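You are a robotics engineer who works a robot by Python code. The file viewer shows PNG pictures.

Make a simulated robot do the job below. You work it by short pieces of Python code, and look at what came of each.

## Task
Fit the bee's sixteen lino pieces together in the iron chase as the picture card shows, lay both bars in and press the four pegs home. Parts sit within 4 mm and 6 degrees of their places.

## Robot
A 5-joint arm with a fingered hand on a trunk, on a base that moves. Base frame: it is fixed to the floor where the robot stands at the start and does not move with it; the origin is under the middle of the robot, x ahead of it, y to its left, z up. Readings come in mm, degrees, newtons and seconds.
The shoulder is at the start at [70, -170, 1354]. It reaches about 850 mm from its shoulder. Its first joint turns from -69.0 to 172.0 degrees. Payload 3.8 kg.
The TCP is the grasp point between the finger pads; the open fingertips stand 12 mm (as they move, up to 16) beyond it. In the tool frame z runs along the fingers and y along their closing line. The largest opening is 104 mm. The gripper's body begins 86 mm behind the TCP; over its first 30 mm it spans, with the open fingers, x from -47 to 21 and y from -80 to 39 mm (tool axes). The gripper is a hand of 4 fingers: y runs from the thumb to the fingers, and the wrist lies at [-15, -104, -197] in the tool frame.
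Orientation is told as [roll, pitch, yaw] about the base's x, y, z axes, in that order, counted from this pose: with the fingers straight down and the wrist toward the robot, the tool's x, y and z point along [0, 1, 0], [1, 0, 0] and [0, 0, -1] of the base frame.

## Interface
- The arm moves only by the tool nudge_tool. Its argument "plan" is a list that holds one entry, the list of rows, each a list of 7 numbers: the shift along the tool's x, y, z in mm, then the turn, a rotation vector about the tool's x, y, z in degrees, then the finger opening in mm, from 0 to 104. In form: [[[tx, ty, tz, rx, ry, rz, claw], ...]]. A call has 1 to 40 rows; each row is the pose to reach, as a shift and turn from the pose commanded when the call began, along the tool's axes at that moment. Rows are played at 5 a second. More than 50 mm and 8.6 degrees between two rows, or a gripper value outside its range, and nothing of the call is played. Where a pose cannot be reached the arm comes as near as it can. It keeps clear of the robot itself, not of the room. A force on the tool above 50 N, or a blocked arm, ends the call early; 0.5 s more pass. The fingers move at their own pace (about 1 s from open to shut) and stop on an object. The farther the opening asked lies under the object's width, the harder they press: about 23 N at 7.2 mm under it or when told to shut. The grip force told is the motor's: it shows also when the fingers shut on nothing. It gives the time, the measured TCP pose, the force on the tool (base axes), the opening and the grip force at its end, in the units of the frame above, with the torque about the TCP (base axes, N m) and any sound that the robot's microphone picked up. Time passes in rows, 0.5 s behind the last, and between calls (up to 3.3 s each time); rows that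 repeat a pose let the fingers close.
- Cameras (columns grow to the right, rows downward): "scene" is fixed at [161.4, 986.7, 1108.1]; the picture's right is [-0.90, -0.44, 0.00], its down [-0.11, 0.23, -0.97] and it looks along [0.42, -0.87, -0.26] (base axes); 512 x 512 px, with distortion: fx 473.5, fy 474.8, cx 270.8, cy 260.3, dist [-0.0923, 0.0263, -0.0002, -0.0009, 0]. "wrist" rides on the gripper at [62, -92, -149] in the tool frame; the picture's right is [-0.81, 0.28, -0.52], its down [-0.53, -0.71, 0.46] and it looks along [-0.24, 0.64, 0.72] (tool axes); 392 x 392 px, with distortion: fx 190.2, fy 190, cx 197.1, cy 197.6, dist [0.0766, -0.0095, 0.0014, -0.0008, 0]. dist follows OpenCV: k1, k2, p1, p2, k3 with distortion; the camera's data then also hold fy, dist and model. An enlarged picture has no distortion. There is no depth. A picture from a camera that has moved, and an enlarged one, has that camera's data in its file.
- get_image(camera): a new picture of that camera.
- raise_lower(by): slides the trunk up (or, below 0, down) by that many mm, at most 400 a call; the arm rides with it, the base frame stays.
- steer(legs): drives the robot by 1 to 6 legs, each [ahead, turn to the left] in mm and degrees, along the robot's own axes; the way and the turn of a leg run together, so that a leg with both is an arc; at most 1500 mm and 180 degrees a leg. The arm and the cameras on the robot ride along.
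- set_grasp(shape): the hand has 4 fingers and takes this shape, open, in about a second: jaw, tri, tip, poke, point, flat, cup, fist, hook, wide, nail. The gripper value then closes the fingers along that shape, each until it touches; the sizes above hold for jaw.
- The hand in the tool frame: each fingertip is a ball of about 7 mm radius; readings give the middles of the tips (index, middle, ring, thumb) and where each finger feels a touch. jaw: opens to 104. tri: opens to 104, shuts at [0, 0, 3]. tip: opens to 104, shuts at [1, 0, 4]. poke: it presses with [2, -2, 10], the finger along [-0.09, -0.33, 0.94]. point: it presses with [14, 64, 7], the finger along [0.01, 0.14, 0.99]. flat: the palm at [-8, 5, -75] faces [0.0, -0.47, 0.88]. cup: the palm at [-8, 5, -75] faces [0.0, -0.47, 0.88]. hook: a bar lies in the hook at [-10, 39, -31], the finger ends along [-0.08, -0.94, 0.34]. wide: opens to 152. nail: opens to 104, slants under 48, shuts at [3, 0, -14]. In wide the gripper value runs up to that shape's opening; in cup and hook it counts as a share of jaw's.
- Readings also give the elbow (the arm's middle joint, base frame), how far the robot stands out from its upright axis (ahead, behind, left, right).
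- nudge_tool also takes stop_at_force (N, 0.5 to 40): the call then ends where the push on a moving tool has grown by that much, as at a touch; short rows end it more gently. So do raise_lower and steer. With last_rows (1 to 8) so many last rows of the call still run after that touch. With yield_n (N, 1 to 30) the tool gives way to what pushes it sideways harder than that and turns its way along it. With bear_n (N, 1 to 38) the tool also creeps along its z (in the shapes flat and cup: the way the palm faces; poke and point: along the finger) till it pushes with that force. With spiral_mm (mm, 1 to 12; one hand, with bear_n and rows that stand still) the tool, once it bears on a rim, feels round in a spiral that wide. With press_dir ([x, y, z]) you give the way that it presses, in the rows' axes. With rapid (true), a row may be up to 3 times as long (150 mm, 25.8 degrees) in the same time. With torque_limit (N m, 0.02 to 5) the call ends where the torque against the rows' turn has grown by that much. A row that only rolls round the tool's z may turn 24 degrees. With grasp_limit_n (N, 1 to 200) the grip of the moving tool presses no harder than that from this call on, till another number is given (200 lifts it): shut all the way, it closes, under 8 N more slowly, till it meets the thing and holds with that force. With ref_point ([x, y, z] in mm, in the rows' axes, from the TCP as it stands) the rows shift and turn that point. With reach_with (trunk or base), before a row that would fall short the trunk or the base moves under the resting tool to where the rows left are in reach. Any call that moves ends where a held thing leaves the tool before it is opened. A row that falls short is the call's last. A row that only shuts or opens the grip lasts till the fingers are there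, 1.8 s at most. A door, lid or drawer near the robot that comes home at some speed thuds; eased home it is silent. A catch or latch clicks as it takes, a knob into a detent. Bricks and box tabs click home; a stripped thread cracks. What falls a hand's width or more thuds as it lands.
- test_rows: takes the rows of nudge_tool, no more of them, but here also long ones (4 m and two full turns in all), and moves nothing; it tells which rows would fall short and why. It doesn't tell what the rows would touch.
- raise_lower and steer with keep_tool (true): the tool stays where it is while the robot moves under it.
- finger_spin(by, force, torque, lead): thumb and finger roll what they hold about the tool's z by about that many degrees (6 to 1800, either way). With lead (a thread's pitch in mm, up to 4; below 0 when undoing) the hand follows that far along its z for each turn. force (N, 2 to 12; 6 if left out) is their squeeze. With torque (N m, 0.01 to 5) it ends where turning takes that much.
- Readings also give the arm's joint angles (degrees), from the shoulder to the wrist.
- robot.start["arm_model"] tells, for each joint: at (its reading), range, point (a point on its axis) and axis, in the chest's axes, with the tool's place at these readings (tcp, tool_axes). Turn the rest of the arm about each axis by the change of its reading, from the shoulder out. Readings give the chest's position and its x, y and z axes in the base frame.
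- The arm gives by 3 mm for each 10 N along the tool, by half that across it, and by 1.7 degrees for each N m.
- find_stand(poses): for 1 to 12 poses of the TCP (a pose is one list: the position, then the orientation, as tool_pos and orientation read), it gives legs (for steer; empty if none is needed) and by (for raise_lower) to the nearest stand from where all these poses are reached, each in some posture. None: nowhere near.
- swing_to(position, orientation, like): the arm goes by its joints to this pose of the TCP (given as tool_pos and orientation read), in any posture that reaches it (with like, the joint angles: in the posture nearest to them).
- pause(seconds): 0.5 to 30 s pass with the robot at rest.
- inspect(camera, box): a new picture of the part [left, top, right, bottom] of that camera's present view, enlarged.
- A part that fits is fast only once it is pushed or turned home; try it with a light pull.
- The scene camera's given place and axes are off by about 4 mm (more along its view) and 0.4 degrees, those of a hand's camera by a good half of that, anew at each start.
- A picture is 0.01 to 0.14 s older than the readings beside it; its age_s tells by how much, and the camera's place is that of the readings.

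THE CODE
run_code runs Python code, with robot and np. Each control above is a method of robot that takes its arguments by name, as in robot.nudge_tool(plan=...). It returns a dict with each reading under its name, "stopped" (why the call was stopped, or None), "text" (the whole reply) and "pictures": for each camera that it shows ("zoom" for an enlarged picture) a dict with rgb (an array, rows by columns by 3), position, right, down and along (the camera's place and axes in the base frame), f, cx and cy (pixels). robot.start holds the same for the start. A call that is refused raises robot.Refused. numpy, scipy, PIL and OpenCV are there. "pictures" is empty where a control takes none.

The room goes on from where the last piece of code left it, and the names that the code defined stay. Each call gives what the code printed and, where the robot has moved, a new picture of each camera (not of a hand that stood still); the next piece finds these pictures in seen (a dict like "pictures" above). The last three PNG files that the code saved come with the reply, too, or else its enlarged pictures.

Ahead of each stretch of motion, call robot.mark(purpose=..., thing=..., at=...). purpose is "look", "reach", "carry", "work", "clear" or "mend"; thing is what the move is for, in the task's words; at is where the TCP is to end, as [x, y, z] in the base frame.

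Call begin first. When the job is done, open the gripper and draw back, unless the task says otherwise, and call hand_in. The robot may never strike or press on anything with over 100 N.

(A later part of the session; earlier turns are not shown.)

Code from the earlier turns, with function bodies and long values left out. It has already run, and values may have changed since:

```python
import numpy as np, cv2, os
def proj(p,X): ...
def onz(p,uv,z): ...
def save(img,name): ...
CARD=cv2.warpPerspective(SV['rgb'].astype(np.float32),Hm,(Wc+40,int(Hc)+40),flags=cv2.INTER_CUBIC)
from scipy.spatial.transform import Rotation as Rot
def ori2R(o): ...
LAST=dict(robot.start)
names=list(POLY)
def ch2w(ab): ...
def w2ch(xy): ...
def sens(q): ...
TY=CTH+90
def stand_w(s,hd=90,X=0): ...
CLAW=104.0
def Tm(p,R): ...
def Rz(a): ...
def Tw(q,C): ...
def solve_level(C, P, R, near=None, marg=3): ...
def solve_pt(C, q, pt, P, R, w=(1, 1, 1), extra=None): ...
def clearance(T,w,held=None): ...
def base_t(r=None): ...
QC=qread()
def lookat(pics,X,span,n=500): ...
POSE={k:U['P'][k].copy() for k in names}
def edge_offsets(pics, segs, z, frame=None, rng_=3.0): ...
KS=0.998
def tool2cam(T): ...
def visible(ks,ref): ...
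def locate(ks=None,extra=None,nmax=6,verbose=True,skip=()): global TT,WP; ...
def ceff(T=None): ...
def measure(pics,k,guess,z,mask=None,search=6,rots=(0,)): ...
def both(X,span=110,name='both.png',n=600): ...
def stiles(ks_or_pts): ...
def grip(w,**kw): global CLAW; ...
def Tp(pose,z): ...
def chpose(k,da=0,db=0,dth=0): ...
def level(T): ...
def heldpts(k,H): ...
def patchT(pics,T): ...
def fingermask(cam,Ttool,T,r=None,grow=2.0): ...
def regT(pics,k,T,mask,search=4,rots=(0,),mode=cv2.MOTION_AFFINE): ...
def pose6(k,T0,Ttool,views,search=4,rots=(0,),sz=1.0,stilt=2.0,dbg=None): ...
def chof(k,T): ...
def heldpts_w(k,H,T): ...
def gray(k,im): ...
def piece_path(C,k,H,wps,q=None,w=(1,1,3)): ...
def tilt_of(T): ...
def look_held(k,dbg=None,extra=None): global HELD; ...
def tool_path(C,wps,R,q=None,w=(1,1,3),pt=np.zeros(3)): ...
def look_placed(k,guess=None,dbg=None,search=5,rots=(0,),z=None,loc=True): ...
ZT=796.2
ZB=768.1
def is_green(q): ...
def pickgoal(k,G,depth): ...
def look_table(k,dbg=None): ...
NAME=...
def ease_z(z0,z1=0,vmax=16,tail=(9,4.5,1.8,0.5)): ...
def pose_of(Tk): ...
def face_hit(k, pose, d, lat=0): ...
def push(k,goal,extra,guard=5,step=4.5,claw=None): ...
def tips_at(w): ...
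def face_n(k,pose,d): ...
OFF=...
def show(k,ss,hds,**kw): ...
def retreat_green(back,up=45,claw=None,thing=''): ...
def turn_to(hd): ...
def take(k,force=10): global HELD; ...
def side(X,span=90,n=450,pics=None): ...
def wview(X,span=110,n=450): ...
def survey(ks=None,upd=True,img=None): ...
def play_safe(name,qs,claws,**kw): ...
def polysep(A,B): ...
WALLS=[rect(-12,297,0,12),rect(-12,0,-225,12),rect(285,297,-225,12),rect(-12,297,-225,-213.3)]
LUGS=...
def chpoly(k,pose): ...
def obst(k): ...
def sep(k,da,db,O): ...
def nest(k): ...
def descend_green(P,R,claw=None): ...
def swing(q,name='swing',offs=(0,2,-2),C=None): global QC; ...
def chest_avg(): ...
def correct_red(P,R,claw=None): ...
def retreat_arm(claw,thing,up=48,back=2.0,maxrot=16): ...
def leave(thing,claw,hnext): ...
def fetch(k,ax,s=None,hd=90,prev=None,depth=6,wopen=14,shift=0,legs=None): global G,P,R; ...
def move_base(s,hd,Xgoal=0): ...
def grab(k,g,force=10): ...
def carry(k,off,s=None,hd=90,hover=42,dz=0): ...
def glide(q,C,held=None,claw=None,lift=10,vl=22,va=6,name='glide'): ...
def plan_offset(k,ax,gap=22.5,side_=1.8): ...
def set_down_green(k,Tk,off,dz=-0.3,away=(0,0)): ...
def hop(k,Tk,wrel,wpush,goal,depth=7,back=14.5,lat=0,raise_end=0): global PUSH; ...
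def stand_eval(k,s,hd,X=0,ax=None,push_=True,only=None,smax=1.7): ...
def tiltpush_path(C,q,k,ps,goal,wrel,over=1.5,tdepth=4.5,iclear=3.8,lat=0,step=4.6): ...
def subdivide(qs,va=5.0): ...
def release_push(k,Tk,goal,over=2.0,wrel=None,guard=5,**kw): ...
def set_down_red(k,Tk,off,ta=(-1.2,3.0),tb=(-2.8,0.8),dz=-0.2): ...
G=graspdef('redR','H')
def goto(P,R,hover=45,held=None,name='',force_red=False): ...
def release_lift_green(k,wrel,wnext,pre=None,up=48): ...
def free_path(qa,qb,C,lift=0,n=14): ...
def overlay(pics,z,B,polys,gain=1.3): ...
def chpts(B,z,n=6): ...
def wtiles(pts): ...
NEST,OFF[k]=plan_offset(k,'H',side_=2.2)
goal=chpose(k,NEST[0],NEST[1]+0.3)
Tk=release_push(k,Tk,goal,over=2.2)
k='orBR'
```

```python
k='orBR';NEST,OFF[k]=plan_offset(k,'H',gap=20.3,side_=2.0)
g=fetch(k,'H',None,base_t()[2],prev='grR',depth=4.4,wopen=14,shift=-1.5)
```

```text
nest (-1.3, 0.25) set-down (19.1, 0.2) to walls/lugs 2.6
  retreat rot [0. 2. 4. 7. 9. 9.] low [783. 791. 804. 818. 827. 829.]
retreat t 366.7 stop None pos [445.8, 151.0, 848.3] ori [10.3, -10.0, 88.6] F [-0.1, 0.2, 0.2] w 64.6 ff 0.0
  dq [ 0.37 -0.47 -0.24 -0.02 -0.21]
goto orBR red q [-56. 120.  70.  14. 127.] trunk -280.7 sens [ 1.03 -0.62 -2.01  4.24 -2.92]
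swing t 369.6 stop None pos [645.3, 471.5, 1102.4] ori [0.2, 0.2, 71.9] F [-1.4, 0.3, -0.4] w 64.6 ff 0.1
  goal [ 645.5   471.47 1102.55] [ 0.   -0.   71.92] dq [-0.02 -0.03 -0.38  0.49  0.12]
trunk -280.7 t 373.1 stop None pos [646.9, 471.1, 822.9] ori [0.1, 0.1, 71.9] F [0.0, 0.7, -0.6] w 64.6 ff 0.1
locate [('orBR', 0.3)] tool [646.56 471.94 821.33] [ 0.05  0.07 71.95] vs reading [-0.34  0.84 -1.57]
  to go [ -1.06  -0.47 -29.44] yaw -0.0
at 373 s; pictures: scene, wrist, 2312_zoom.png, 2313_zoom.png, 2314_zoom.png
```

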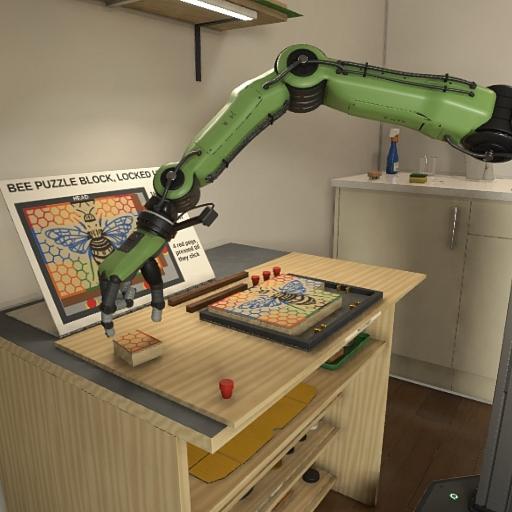

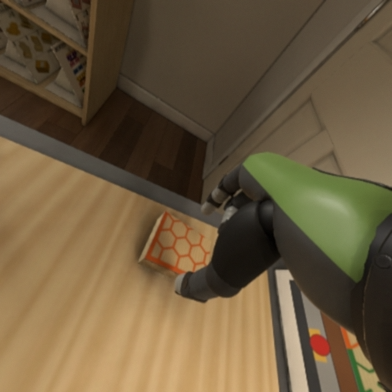

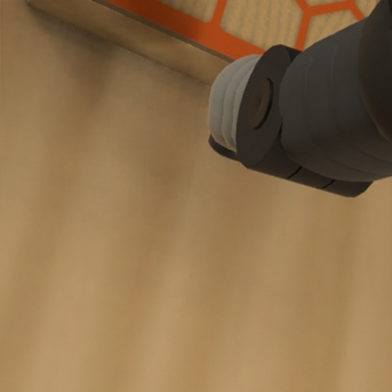

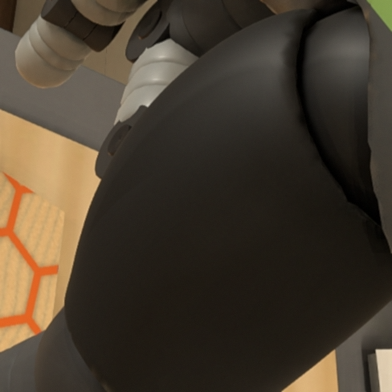

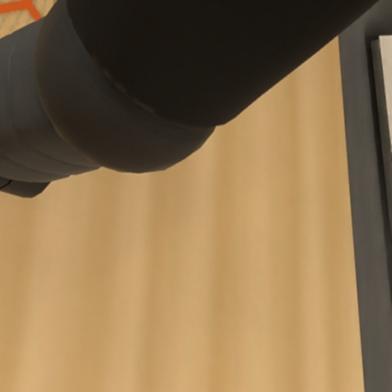

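```python
grab(k,g)
g,Tk=carry(k,OFF[k],None,base_t()[2],hover=36)
```

```text
trunk -29.4 t 375.4 stop None pos [646.4, 471.7, 791.6] ori [0.0, 0.2, 71.9] F [-0.3, 0.4, 0.2] w 64.6 ff 0.2
grip t 377.7 stop None pos [645.7, 470.2, 791.6] ori [0.0, 0.2, 71.9] F [-0.1, 0.5, 0.2] w 44.6 ff 9.9
  tips [-0.4, 28.2, 2.9] [-0.1, -31.6, 3.5] touch [[0.3, 24.4, 3.6], None, None, [-0.3, -25.7, 2.9]]
locate [] tool [646.15 469.63 792.99] [-0.08  0.18 71.74] vs reading [ 0.45 -0.57  1.39]
  pose6 orBR [(0.98, 0.68), (0.985, 0.89)] delta [ 0.3  -2.16  0.14 -0.08 -0.08 -0.55] res 1.5
  in hand [ 1.74 -0.63  0.76] tilt 0.1
goto orBR red q [-53.  42.  78.  11.  43.] trunk 365.6 sens [ 0.46 -0.24  4.46  5.12 -3.61]
trunk 365.6 t 382.3 stop None pos [645.3, 472.0, 1157.8] ori [0.2, 0.1, 72.0] F [0.4, -0.2, -0.7] w 44.3 ff 9.9
swing t 385.6 stop None pos [443.0, 79.3, 832.5] ori [-0.2, 0.3, 78.7] F [0.2, -0.3, -0.2] w 44.2 ff 9.8
  goal [442.93  78.29 832.96] [ 0.02  0.13 78.88] dq [ 0.11 -0.15  0.29 -0.7  -0.12]
  skip grR 0.86 0.75
locate [('tail', 0.3)] tool [442.32  78.52 833.12] [-0.18  0.36 78.7 ] vs reading [-0.68 -0.78  0.62]
  pose6 orBR [(0.983, 0.68), (0.953, 0.65)] delta [ 0.3  -0.44  0.3  -0.04 -1.28  0.86] res 1.8
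  in chase [19.35 -0.02 36.45  0.68] tilt 1.5 in hand [ 1.36 -1.01  0.47]
at 386 s; pictures: scene, wrist, 2336_zoom.png, 2338_zoom.png, 2339_zoom.png
```

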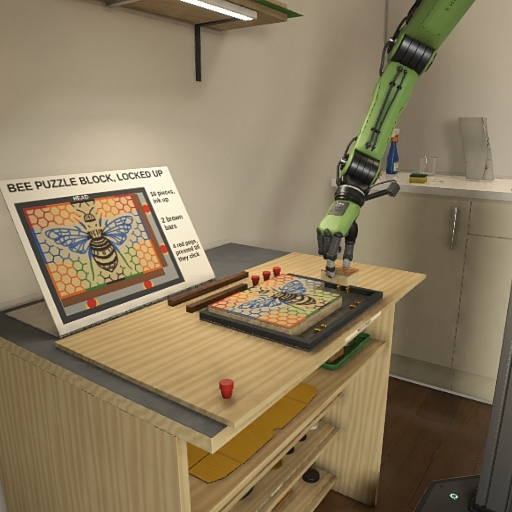

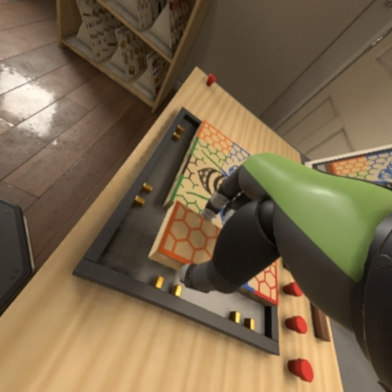

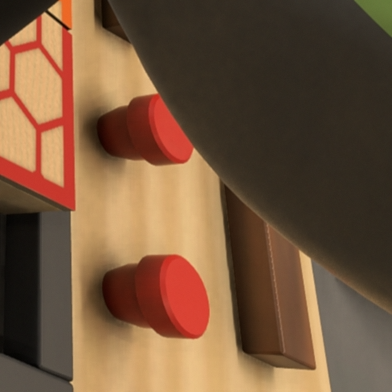

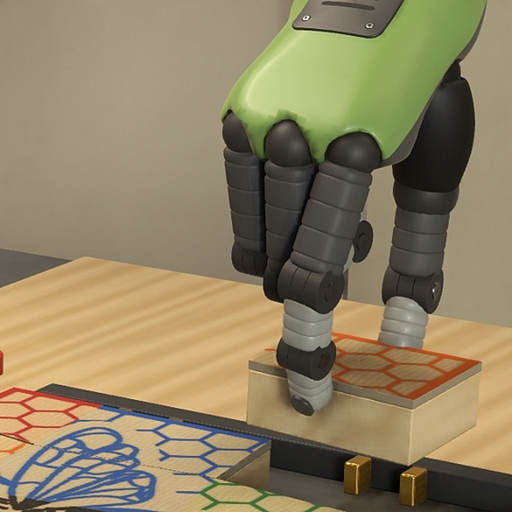

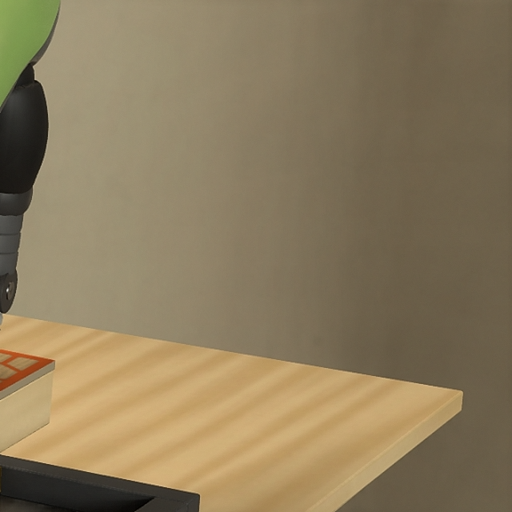

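```python
Tk=set_down_red(k,Tk,OFF[k])
```

```text
clearance 2.3
trunk -36.7 t 388.4 stop None pos [442.7, 78.2, 797.4] ori [-0.2, 0.5, 78.6] F [-0.7, 0.1, 0.1] w 43.9 ff 9.8
  skip biR 0.17 0.5
locate [('grR', 0.2), ('tail', 0.3)] tool [442.49  77.5  796.71] [-0.3   0.44 78.52] vs reading [-0.21 -0.7  -0.69]
  pose6 orBR [(0.982, 0.68), (0.971, 0.66)] delta [-0.39  0.05  0.09  0.35  1.19 -0.78] res 1.5
  in chase [20.34 -0.09  0.13 -0.28] tilt 0.3 in hand [ 1.74 -1.04  0.37]
at 388 s; pictures: scene, wrist, 2355_zoom.png, 2356_zoom.png, 2357_zoom.png
```

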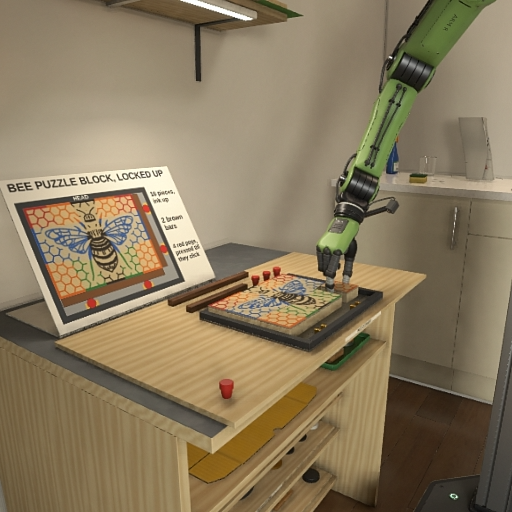

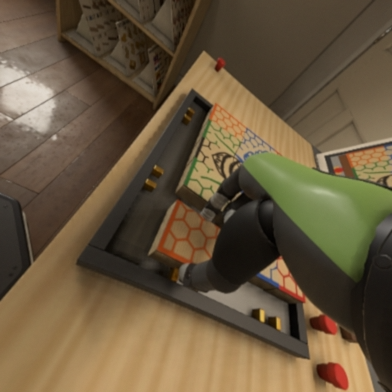

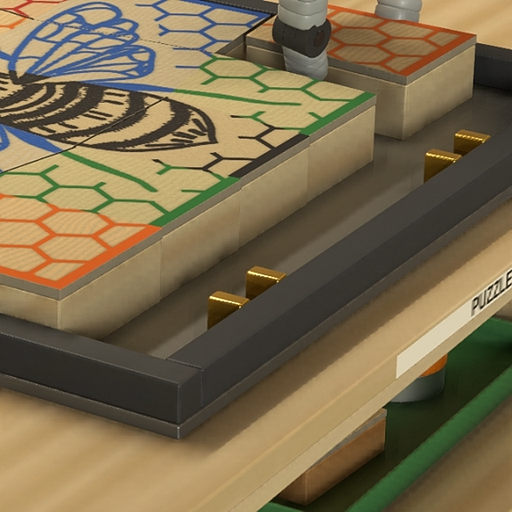

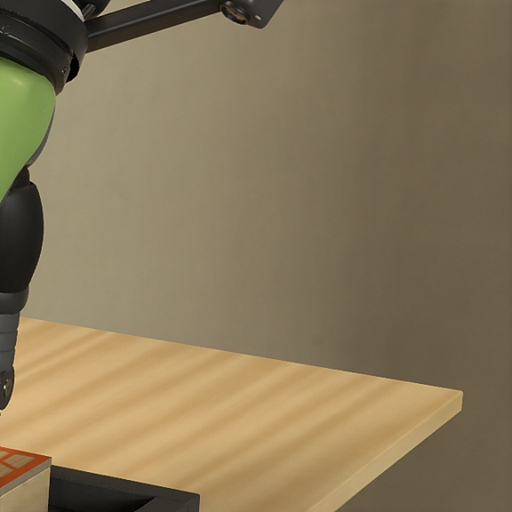

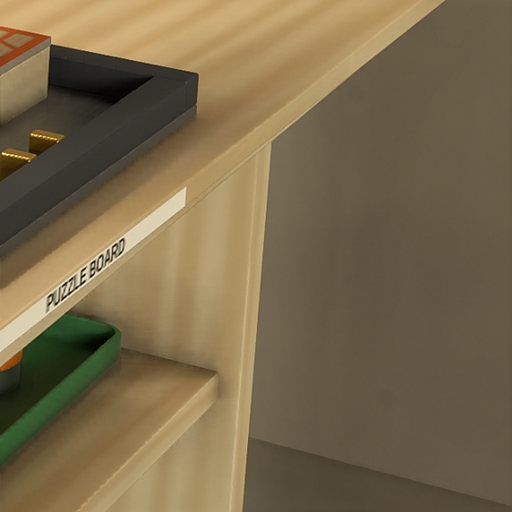

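```python
goal=chpose(k,NEST[0],NEST[1]+0.3)
Tk=release_push(k,Tk,goal,over=2.4,wrel=G['w']+4,tdepth=3.3,lat=-1.5); survey(img='top.png')
```

```text
angles [[-12.3, 4.0, -6.7], [-12.4, 3.4, -5.7]] err 0.02
release+push t 390.4 stop stopped in row 4: the force on the tool changed by as much as was asked; the commanded pose now lies on the row's line, as far along as the tool got pos [442.5, 77.8, 800.1] ori [1.8, -3.7, 81.0] F [0.2, 0.7, -0.6] w 57.3 ff 0.1
  dq [ -4.35   1.55   7.05 -12.74   3.08]
  tips [0.4, 35.6, 4.1] [-0.1, -36.0, 3.0] [None, None, None, [3.2, -40.3, 11.8]]
locate [('grR', 0.1), ('tail', 0.1)] tool [441.17  77.5  798.75] [ 1.81 -3.7  80.9 ] vs reading [-1.33 -0.3  -1.35]
  pose6 orBR [(0.529, 0.55), (0.409, 0.65)] delta [0. 0. 0. 0. 0. 0.] res None
  placed orBR [-1.3   0.55  0.    0.  ] tilt 0.0
survey redL(-0.4,-0.2,-0.1|0.99) boL(-0.5,-0.7,-0.0|0.99) orTL(-1.0,-0.0,-0.0|0.99) biL(-0.8,0.1,0.0|0.98) head(-1.4,-0.1,-0.3|0.92) orTR(-1.8,-0.4,-0.1|0.98) thor(-0.9,0.1,-0.3|0.99) abd(-1.2,0.3,-0.2|0.99) redR(-0.8,-0.5,0.1|0.98) biR(-1.5,-0.1,-0.3|0.97) boR(-1.5,-0.1,-0.0|0.97) orBL(-0.1,-1.2,-0.4|0.99) grL(-0.7,-0.9,-0.3|0.99) tail(-1.2,-0.5,-0.3|1.00) grR(-1.6,-0.0,-0.3|0.98) orBR(-417.3,108.6,-32.0|0.19)
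at 390 s; pictures: scene, wrist, top.png
```

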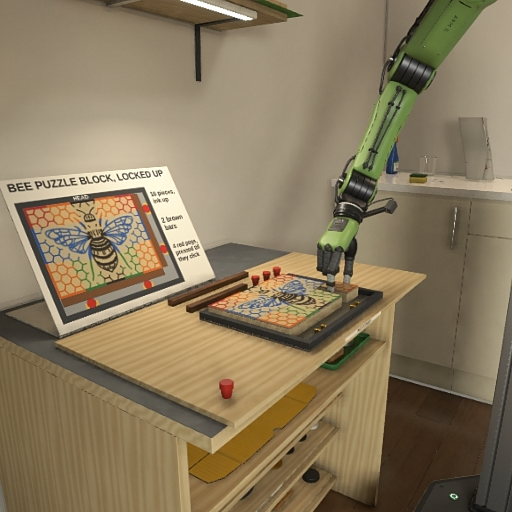

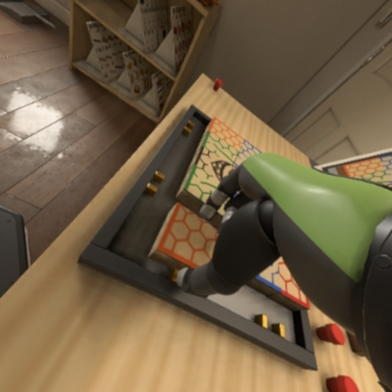

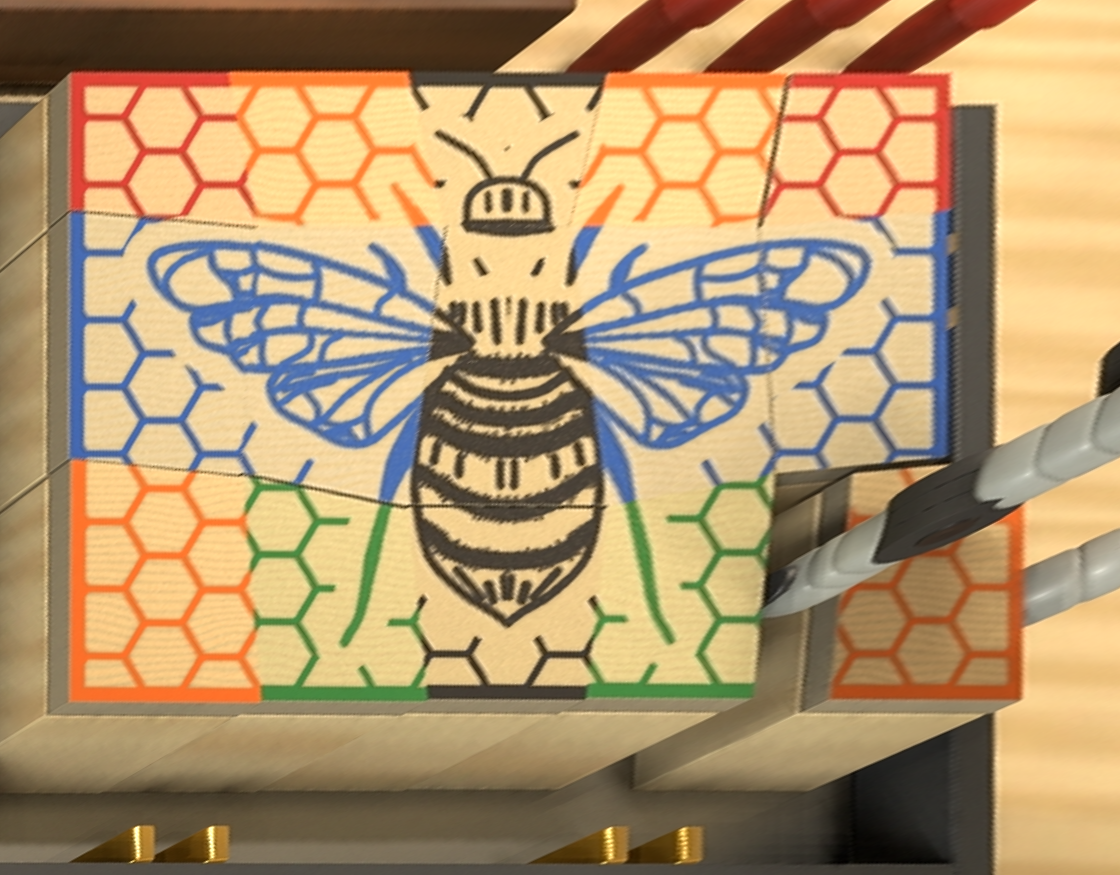

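```python
tp=TT[:3,:3]@[3.2,-40.3,11.8]+TT[:3,3];print('touch',w2ch(tp[:2]),tp[2])
for nm,p in (('index',LAST['fingertips'][0]),('thumb',LAST['fingertips'][3])):
    p=TT[:3,:3]@np.array(p)+TT[:3,3];print(nm,w2ch(p[:2]),p[2])
Tk=look_placed(k,chpose(k,20.3,-0.1),search=5,rots=(-3,0,3));print(POSE[k])
both(TT[:3,3]+[0,-15,-8],110)
```

```text
touch [[ 285.64 -150.23]] 784.4806248609135
index [[ 210.41 -146.69]] 796.9669645803332
thumb [[ 281.94 -146.63]] 793.430940822966
locate [('grR', 0.1), ('tail', 0.2)] tool [441.18  77.77 798.86] [ 1.82 -3.7  80.9 ] vs reading [-1.32 -0.03 -1.24]
  pose6 orBR [(0.979, 0.71), (0.984, 0.66)] delta [-0.03  0.2  -0.11 -0.01  0.06 -0.18] res 1.6
  placed orBR [20.1  -0.16 -0.11 -0.18] tilt 0.1
[440.54  77.07 -98.91]
at 390 s; pictures: both.png
```

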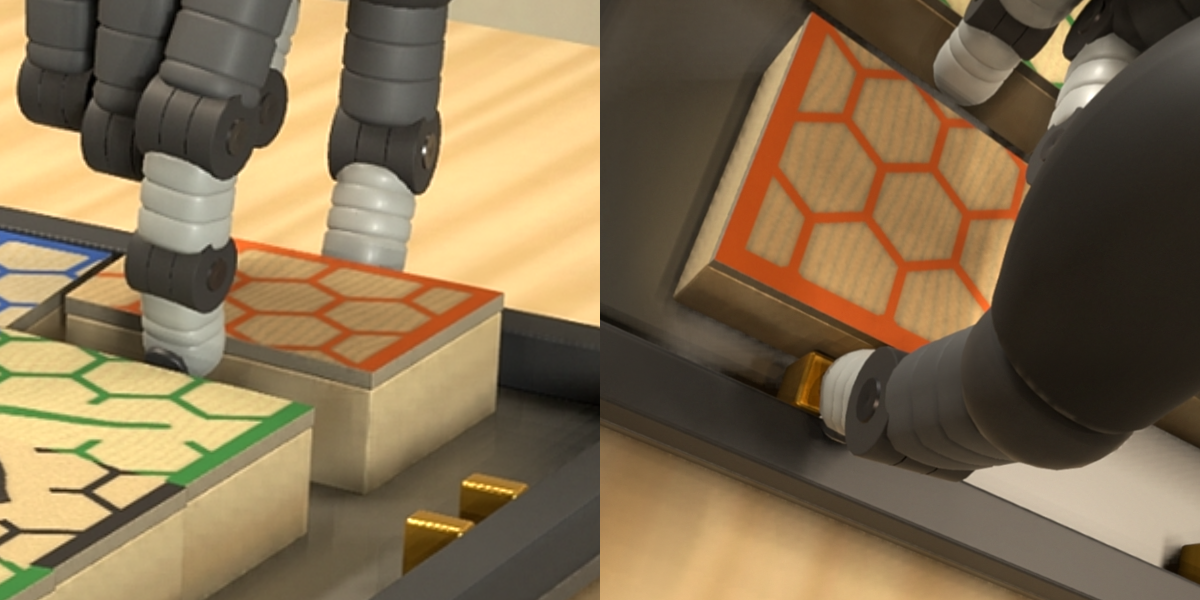

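```python
def tiltpush2(C,q,k,ps,goal,wrel,over=2.4,td0=1.0,td1=3.0,iclear=3.8,lat=0,step=4.6):
    T0=Tw(q,C);ti,tt=tips_at(wrel);R=level(T0)
    t0=T0[:3,:3]@tt+T0[:3,3];i0=T0[:3,:3]@ti+T0[:3,3]
    d=goal[:2]-ps[:2];L=np.linalg.norm(d);d/=L
    tc=np.r_[face_hit(k,ps,d,lat)+face_n(k,ps,d)*7.5,ZT-td0];t1=tc-np.r_[d*2.0,0];zi=ZT+7+iclear
    wp=[(np.r_[(t0+(t1-t0)*s2)[:2],t1[2]],i0[2]+(zi-i0[2])*s) for s,s2 in((.3,0.2),(.65,.5),(.92,.85),(1,1))]
    D=L+2+over;n=int(np.ceil(D/step))
    wp+=[(t1+np.r_[d*v,-(td1-td0)*np.clip((v-14)/8,0,1)],zi) for v in np.r_[np.linspace(0,D-1.5,n+1)[1:],D]]
    out=[];ang=[]
    for j,(P,z) in enumerate(wp):
        a=np.degrees(np.arcsin(np.clip((z-P[2]+1.3)/(ti[1]-tt[1]),-1,1)))
        Rr=R@Rot.from_euler('x',-a,degrees=True).as_matrix();ex=lambda T:[((T[:3,:3]@ti+T[:3,3])[2]-z)*10]
        q=solve_pt(C,q,tt,P,Rr,(0.1,1,0.7),extra=ex);out.append(q);T=Tw(q,C)
        nail=T[:3,:3]@(tt+[3.2,-4.3,8.8])+T[:3,3]
        ang.append(np.r_[Rot.from_matrix(R.T@T[:3,:3]).as_rotvec(degrees=True),w2ch(nail[:2])[0],nail[2]])
    return np.array(out),np.array(ang)
C=ceff();goal=chpose(k,NEST[0]-0.3,NEST[1]+0.3)
qs,ang=tiltpush2(C,QC,k,POSE[k],goal,CLAW,lat=-1.5);print(ang.round(1),CLAW,tips_at(CLAW))
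```

```text
[[  -4.9    1.5   -2.2  285.4 -150.   786.1]
 [  -7.7    2.4   -3.7  285.1 -149.9  786. ]
 [  -9.9    2.9   -4.6  285.  -149.8  785.9]
 [ -10.5    3.    -4.9  285.  -149.8  785.9]
 [ -10.5    2.9   -4.7  280.8 -149.6  785.9]
 [ -10.5    2.8   -4.6  276.7 -149.5  785.9]
 [ -10.5    2.7   -4.4  272.6 -149.3  785.9]
 [ -11.     2.7   -4.4  268.4 -149.2  785.3]
 [ -11.9    2.7   -4.4  264.2 -149.1  784.2]
 [ -12.2    2.6   -4.3  260.  -148.9  783.8]
 [ -12.2    2.5   -4.2  258.5 -148.9  783.8]] 55.892489274883104 (array([ 0.2 , 34.75,  4.1 ]), array([  0.  , -35.95,   2.8 ]))
at 390 s; pictures: none, as the robot has not moved
```

```python
robot.mark(purpose='work',thing=NAME[k],at=[float(v) for v in Tw(qs[-1],C)[:3,3]])
r=play_safe('push',subdivide(qs),CLAW,stop_at_force=5);print('  tips',r['fingertips'][0],r['fingertips'][3],r.get('touch'))
Tk=look_placed(k,goal,search=7,rots=(-4,0,4));survey(img='top.png')
```

```text
push t 393.1 stop None pos [444.9, 101.1, 805.3] ori [2.1, -12.5, 84.9] F [0.0, 0.2, 1.2] w 57.4 ff 0.0
  dq [ 0.12 -0.07 -0.54  0.63 -0.05]
  tips [0.4, 35.6, 4.1] [-0.1, -36.0, 3.0] [None, None, None, [-0.3, -29.2, 4.7]]
locate [('grR', 0.1), ('redR', 0.3), ('tail', 0.1)] tool [443.99 101.06 803.56] [  2.17 -12.55  84.9 ] vs reading [-0.91 -0.04 -1.74]
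  pose6 orBR [(0.993, 0.71), (0.983, 0.67)] delta [-0.81  0.75 -0.05 -0.01 -0.    0.17] res 1.3
  placed orBR [-2.22 -0.36 -0.05  0.17] tilt 0.0
survey redL(-0.5,-0.2,-0.1|0.99) boL(-0.5,-0.6,-0.0|0.99) orTL(-1.0,-0.0,-0.0|0.99) biL(-0.9,0.1,0.0|0.98) head(-1.4,-0.1,-0.3|0.92) orTR(-1.8,-0.4,-0.1|0.98) thor(-0.9,0.1,-0.3|0.99) abd(-1.2,0.3,-0.2|0.99) redR(-0.8,-0.5,0.1|0.98) biR(-1.5,-0.1,-0.3|0.97) boR(-1.5,-0.1,-0.0|0.97) orBL(-0.1,-1.2,-0.4|0.99) grL(-0.7,-0.9,-0.3|0.99) tail(-1.2,-0.5,-0.3|1.00) grR(-1.6,-0.0,-0.3|0.97) orBR(-2.1,-0.4,0.2|0.98)
at 393 s; pictures: scene, wrist, top.png
```

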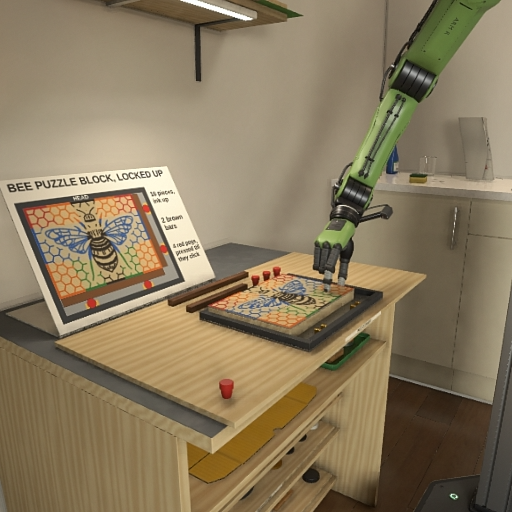

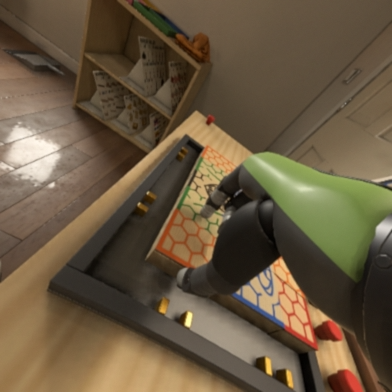

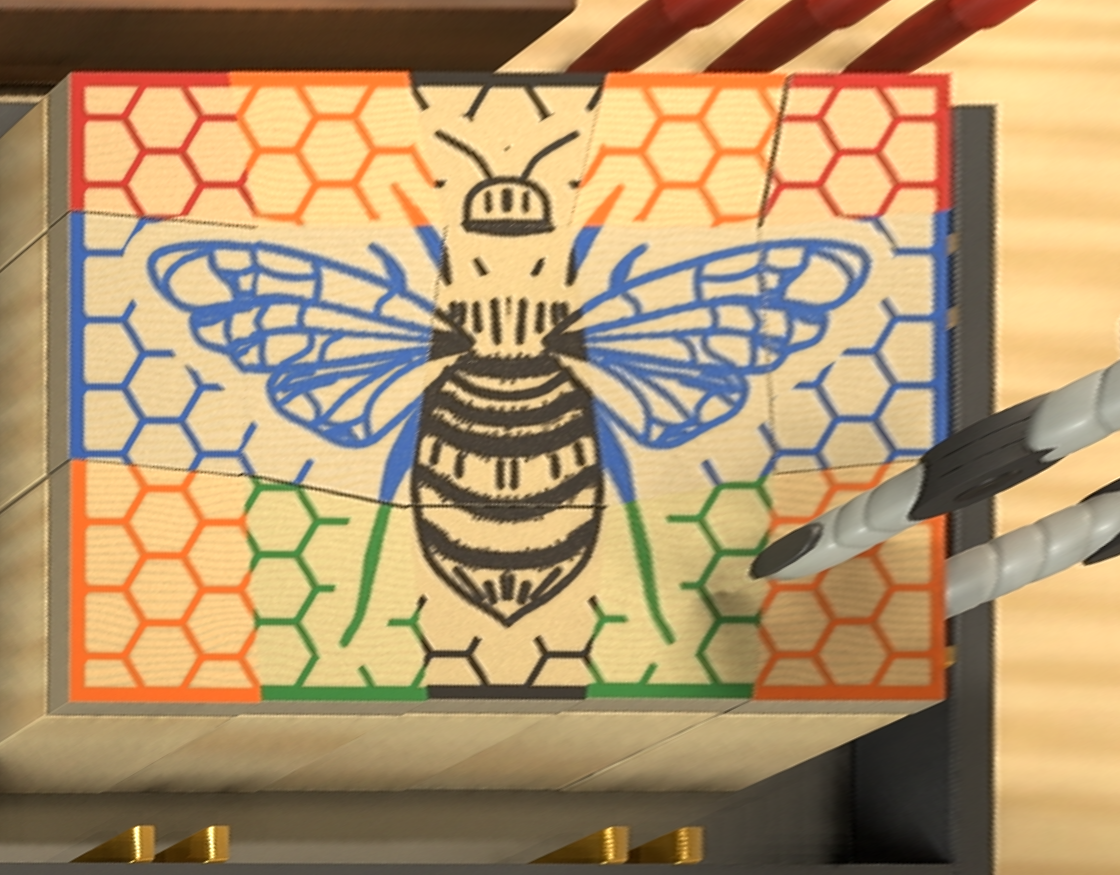

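```python
r=robot.inspect(camera='scene',box=[0,160,200,340]);save(r['pictures']['zoom']['rgb'],'card.png')
r=robot.inspect(camera='scene',box=[160,245,290,330]);save(r['pictures']['zoom']['rgb'],'bars.png')
```

```text
at 393 s; pictures: card.png, bars.png
```

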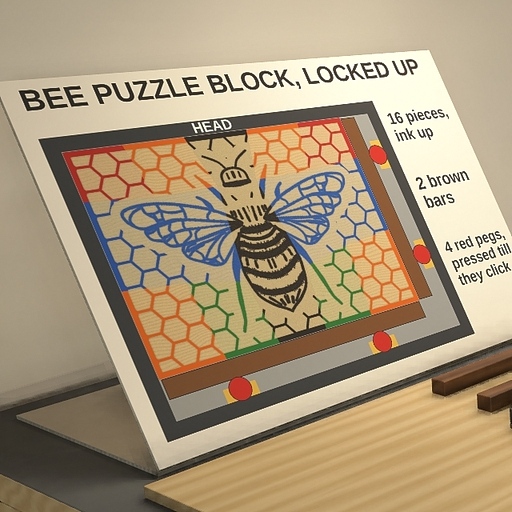

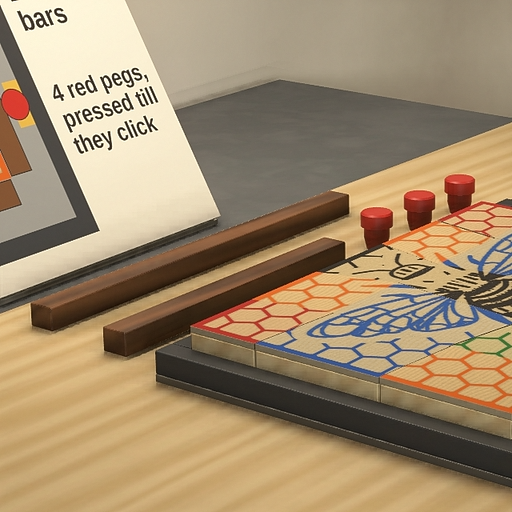

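```python
B=(-15,275,25,135,4)
sp=stiles(chpts(B,780.1,9))
S_=np.array([[3,44],[178,44],[178,59],[3,59]],float);L_=np.array([[7,98],[255,98],[255,113],[7,113]],float)
save(overlay(sp,780.1,B,[S_,L_],gain=2.2),'bars_top.png')
a=lookat(sp,np.r_[ch2w([[5,75]])[0],775],90,600);b_=lookat(sp,np.r_[ch2w([[215,80]])[0],775],90,600)
save(np.concatenate([a['rgb'],b_['rgb']],1)*2.0,'ends.png')
```

```text
at 393 s; pictures: bars_top.png, ends.png
```

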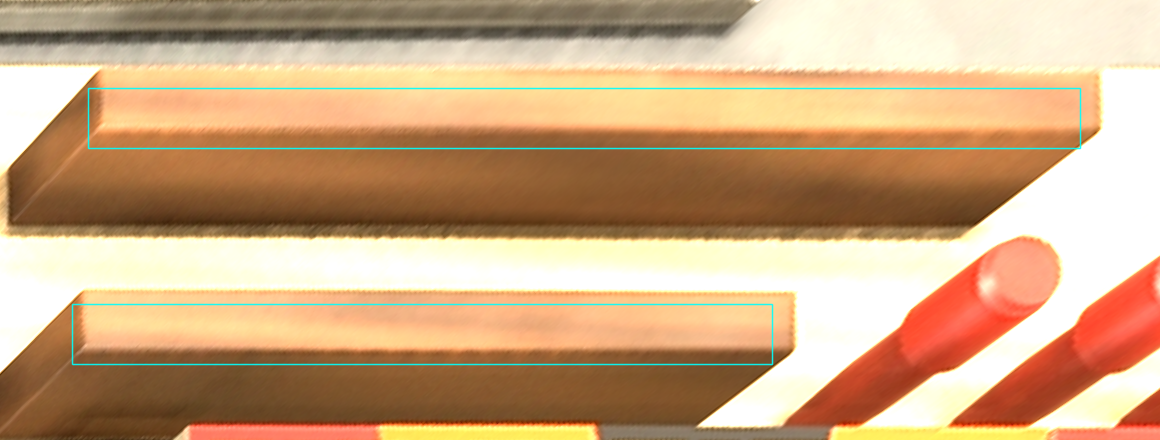

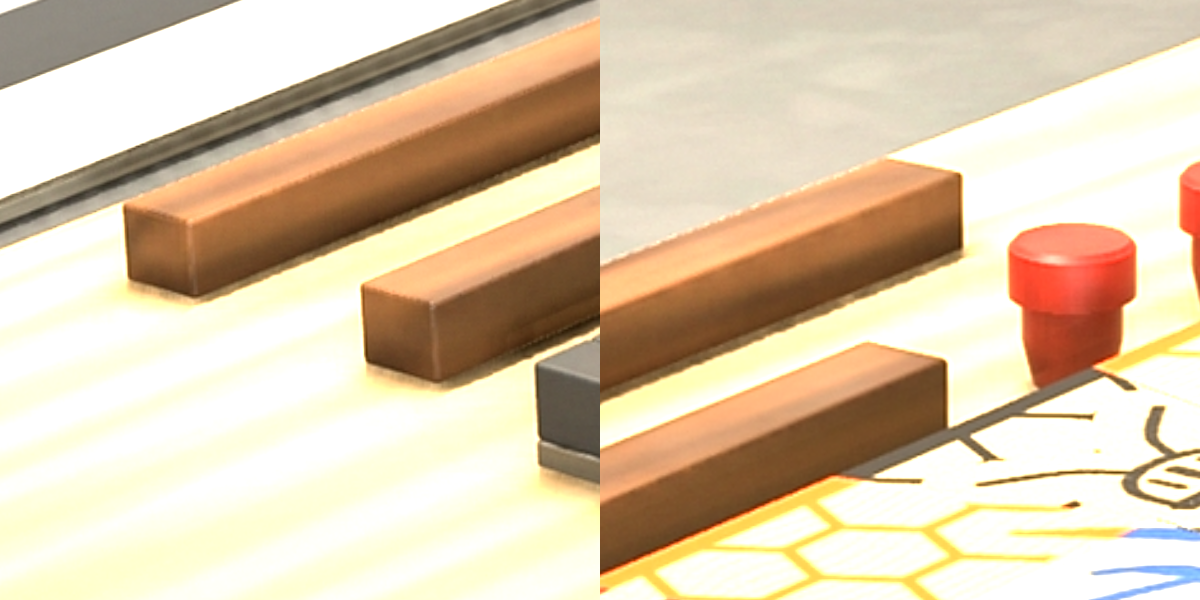

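```python
def corner(vc,bot,top):
    X=onz(vc,bot,ZB);X=np.array(X).ravel()
    zs=np.arange(775,790,0.05);uv=proj(vc,np.c_[np.tile(X[:2],(len(zs),1)),zs]);i=np.linalg.norm(uv-top,axis=1).argmin()
    return w2ch(X[:2])[0],zs[i]-ZB
print(corner(a,(197,291),(190,221)),corner(a,(129,278),(125,206)))
print(corner(a,(440,380),(436,302)),corner(a,(366,361),(362,286)))
print(corner(b_,(363,249),(362,172)))
```

```text
(array([ 11.41, 104.18]), np.float64(11.499999999995794)) (array([  9.27, 117.08]), np.float64(11.89999999999543))
(array([ 5.98, 47.53]), np.float64(12.299999999995066)) (array([ 5.15, 61.92]), np.float64(11.949999999995384))
(array([259.01, 101.47]), np.float64(12.549999999994839))
at 393 s; pictures: none, as the robot has not moved
```

```python
def rect(c,L,W,th):
    e=np.array([np.cos(np.radians(th)),np.sin(np.radians(th))]);n=np.array([-e[1],e[0]]);c=np.array(c,float)
    return np.array([c-e*L/2-n*W/2,c+e*L/2-n*W/2,c+e*L/2+n*W/2,c-e*L/2+n*W/2])
BAR={'short':dict(c=np.array([94.7,54.8]),L=178,th=0.),'long':dict(c=np.array([135.2,110.]),L=250,th=-0.15)}
ZBAR=ZB+12
for nm,b in BAR.items():
    Q=rect(b['c'],b['L'],15,b['th']);segs=[]
    for i,j in ((0,1),(3,2)):
        for t0,t1 in ((.03,.25),(.4,.6),(.75,.97)): segs.append((Q[i]+(Q[j]-Q[i])*t0,Q[i]+(Q[j]-Q[i])*t1))
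    segs+=[(Q[3]+[0,-2],Q[0]+[0,2]),(Q[2]+[0,-2],Q[1]+[0,2])]
    print(nm,edge_offsets(sp,segs,ZBAR,rng_=2.5).round(2).tolist())
save(overlay(sp,ZBAR,B,[rect(b['c'],b['L'],15,b['th']) for b in BAR.values()],gain=1.6),'bars_top.png')
b=base_t()
def lv(ab,z,phi,s,hd):
    bw=stand_w(s,hd,b[0]);C=Tm([bw[0],bw[1],1354],Rz(bw[2]));P=np.r_[ch2w([ab])[0],z];R=ori2R([0,0,TY+phi])
    a_=solve_level(C,P,R,marg=7)
    if a_ is None: return None
    q,dh=a_;return '%.0f%s%s'%(1354+dh,'g' if is_green(q) else 'r',np.round(sens(q)[:3],1))
for s,hd in ((50,88.5),(50,80),(50,70),(100,90),(150,90),(200,90),(250,90),(300,90),(0,90),(-50,90),(-100,90)):
    print(s,hd,'S pick',lv([94.7,54.8],781,0,s,hd),'place',lv([261.5,-91],810,90,s,hd),'| L pick',lv([135.2,110],781,0,s,hd),'place',lv([127,-190.5],810,0,s,hd))
print(clearance(Tm(np.r_[ch2w([[135.2,110]])[0],781],ori2R([0,0,TY])),28))
```

```text
short [[0.6, 8.64], [0.3, 10.78], [0.5, 7.71], [0.6, 17.22], [0.4, 22.07], [0.1, 23.12], [-0.1, 9.4], [0.2, 19.93]]
long [[0.6, 5.26], [0.4, 6.36], [0.7, 5.26], [0.9, 4.21], [0.2, 4.32], [-0.1, 6.74], [0.0, 6.73], [0.3, 17.59]]
50 88.5 S pick 1448g[ 0.4  0.1 -9.6] place 1422r[ 0.3 -0.3  2.9] | L pick None place 1261g[  0.1   1.5 -12. ]
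50 80 S pick 1402g[  0.5   0.6 -13.4] place 1379r[ 0.4 -0.2  2.3] | L pick None place None
50 70 S pick 1316g[  0.8   1.  -15. ] place 1327r[0.5 0.  1.5] | L pick 1382g[  0.8   0.5 -12.2] place None
100 90 S pick None place 1441r[ 0.1 -0.4  2.3] | L pick None place 1267g[ -0.3   1.3 -10.7]
150 90 S pick None place 1444r[-0.  -0.5  1.4] | L pick None place None
200 90 S pick None place 1439r[-0.2 -0.6  0.4] | L pick None place None
250 90 S pick 1440g[ -1.1   2.2 -35. ] place 1424r[-0.4 -0.6 -1. ] | L pick None place None
300 90 S pick None place 1397r[-0.7 -0.8 -3. ] | L pick 1364g[ 1.3 -2.3 22.7] place None
0 90 S pick 1431r[ 0.5 -0.1 -7.4] place 1412r[ 0.4 -0.3  3.5] | L pick None place 1260g[  0.4   1.6 -13.1]
-50 90 S pick 1400r[ 0.7 -0.1 -7.5] place 1387r[ 0.6 -0.2  3.7] | L pick None place None
-100 90 S pick 1357g[ 1.  -0.2 -8. ] place 1357r[ 0.7 -0.2  3.5] | L pick None place None
(np.float64(769.7), np.float64(44.29443293166152))
at 393 s; pictures: bars_top.png
```

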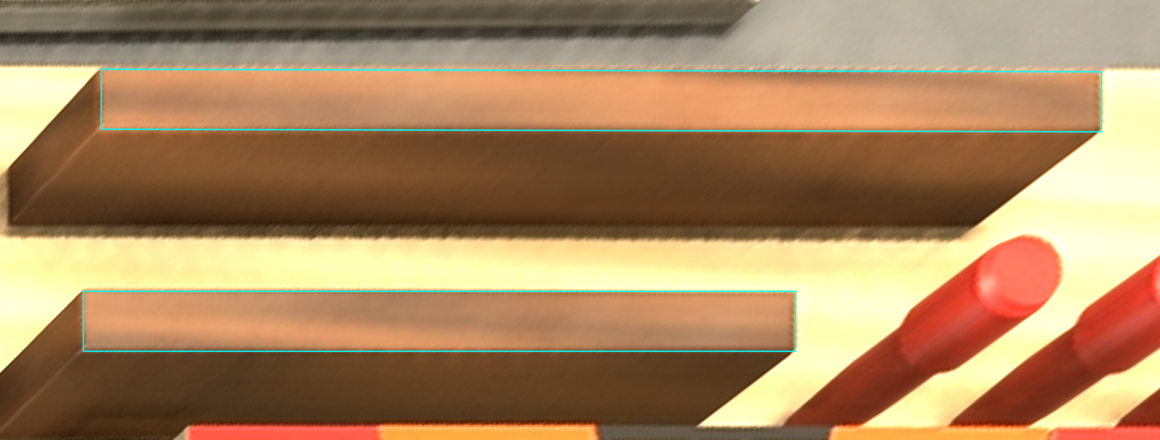

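```python
BAR['short'].update(c=np.array([94.75,55.2]),th=-0.1);BAR['long'].update(c=np.array([135.35,110.4]),th=-0.25)
for s in (50,25,0,75):
  for hd in (92,88.5,86,84,82,80,78,76,74):
    print(s,hd,'L pick',lv([135.2,110],781,0,s,hd),'place',lv([127,-190.5],810,0,s,hd))
```

```text
50 92 L pick None place 1284g[  0.    1.4 -11.6]
50 88.5 L pick None place 1261g[  0.1   1.5 -12. ]
50 86 L pick None place 1241g[  0.2   1.6 -12.5]
50 84 L pick None place None
50 82 L pick None place None
50 80 L pick None place None
50 78 L pick 1422r[ 0.6 -0.6 -1. ] place None
50 76 L pick 1416r[ 0.6 -0.1 -6.4] place None
50 74 L pick 1407g[ 0.7  0.1 -9.2] place None
25 92 L pick None place 1283g[  0.2   1.4 -12.1]
25 88.5 L pick None place 1255g[  0.3   1.6 -12.7]
25 86 L pick None place None
25 84 L pick None place None
25 82 L pick None place None
25 80 L pick 1414r[ 0.6 -0.8  0.3] place None
25 78 L pick 1409r[ 0.7 -0.3 -5.2] place None
25 76 L pick 1400g[ 0.7  0.  -8.3] place None
25 74 L pick 1388g[  0.8   0.2 -10.2] place None
0 92 L pick None place 1279g[  0.3   1.5 -12.7]
0 88.5 L pick None place None
0 86 L pick None place None
0 84 L pick None place None
0 82 L pick 1404r[ 0.6 -0.9  2. ] place None
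0 80 L pick 1400r[ 0.7 -0.4 -3.7] place None
0 78 L pick 1392r[ 0.8 -0.1 -7.1] place None
0 76 L pick 1381g[ 0.8  0.1 -9.3] place None
0 74 L pick 1366g[  0.9   0.3 -10.9] place None
75 92 L pick None place 1281g[ -0.1   1.3 -11.1]
75 88.5 L pick None place 1263g[ -0.    1.4 -11.4]
75 86 L pick None place 1247g[  0.    1.5 -11.8]
75 84 L pick None place None
75 82 L pick None place None
75 80 L pick None place None
75 78 L pick None place None
75 76 L pick 1429r[ 0.5 -0.5 -1.8] place None
75 74 L pick 1423r[ 0.6 -0.  -7.3] place None
at 393 s; pictures: none, as the robot has not moved
```

```python
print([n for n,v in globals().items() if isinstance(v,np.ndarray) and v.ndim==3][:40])
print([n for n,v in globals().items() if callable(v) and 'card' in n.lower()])
allp=np.concatenate([chpoly(kk,chpose(kk)) for kk in names]);print(allp.min(0),allp.max(0),KS)
allp=np.concatenate([chpoly(kk,POSE[kk]) for kk in names]);print(allp.min(0),allp.max(0))
import os;print([f for f in os.listdir('.') if 'zoom' not in f][:80])
```

```text
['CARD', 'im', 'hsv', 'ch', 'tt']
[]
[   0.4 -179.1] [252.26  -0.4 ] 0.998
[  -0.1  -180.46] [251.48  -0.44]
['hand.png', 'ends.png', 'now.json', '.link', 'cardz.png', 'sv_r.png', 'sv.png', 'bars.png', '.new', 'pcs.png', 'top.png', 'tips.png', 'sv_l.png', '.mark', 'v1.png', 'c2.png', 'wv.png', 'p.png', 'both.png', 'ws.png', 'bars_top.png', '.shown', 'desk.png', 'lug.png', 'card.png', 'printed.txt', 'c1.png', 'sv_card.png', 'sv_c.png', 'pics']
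at 393 s; pictures: none, as the robot has not moved
```

```python
print(CARD.shape);save(CARD,'c1.png')
```

```text
(1183, 1540, 3)
at 393 s; pictures: c1.png
```

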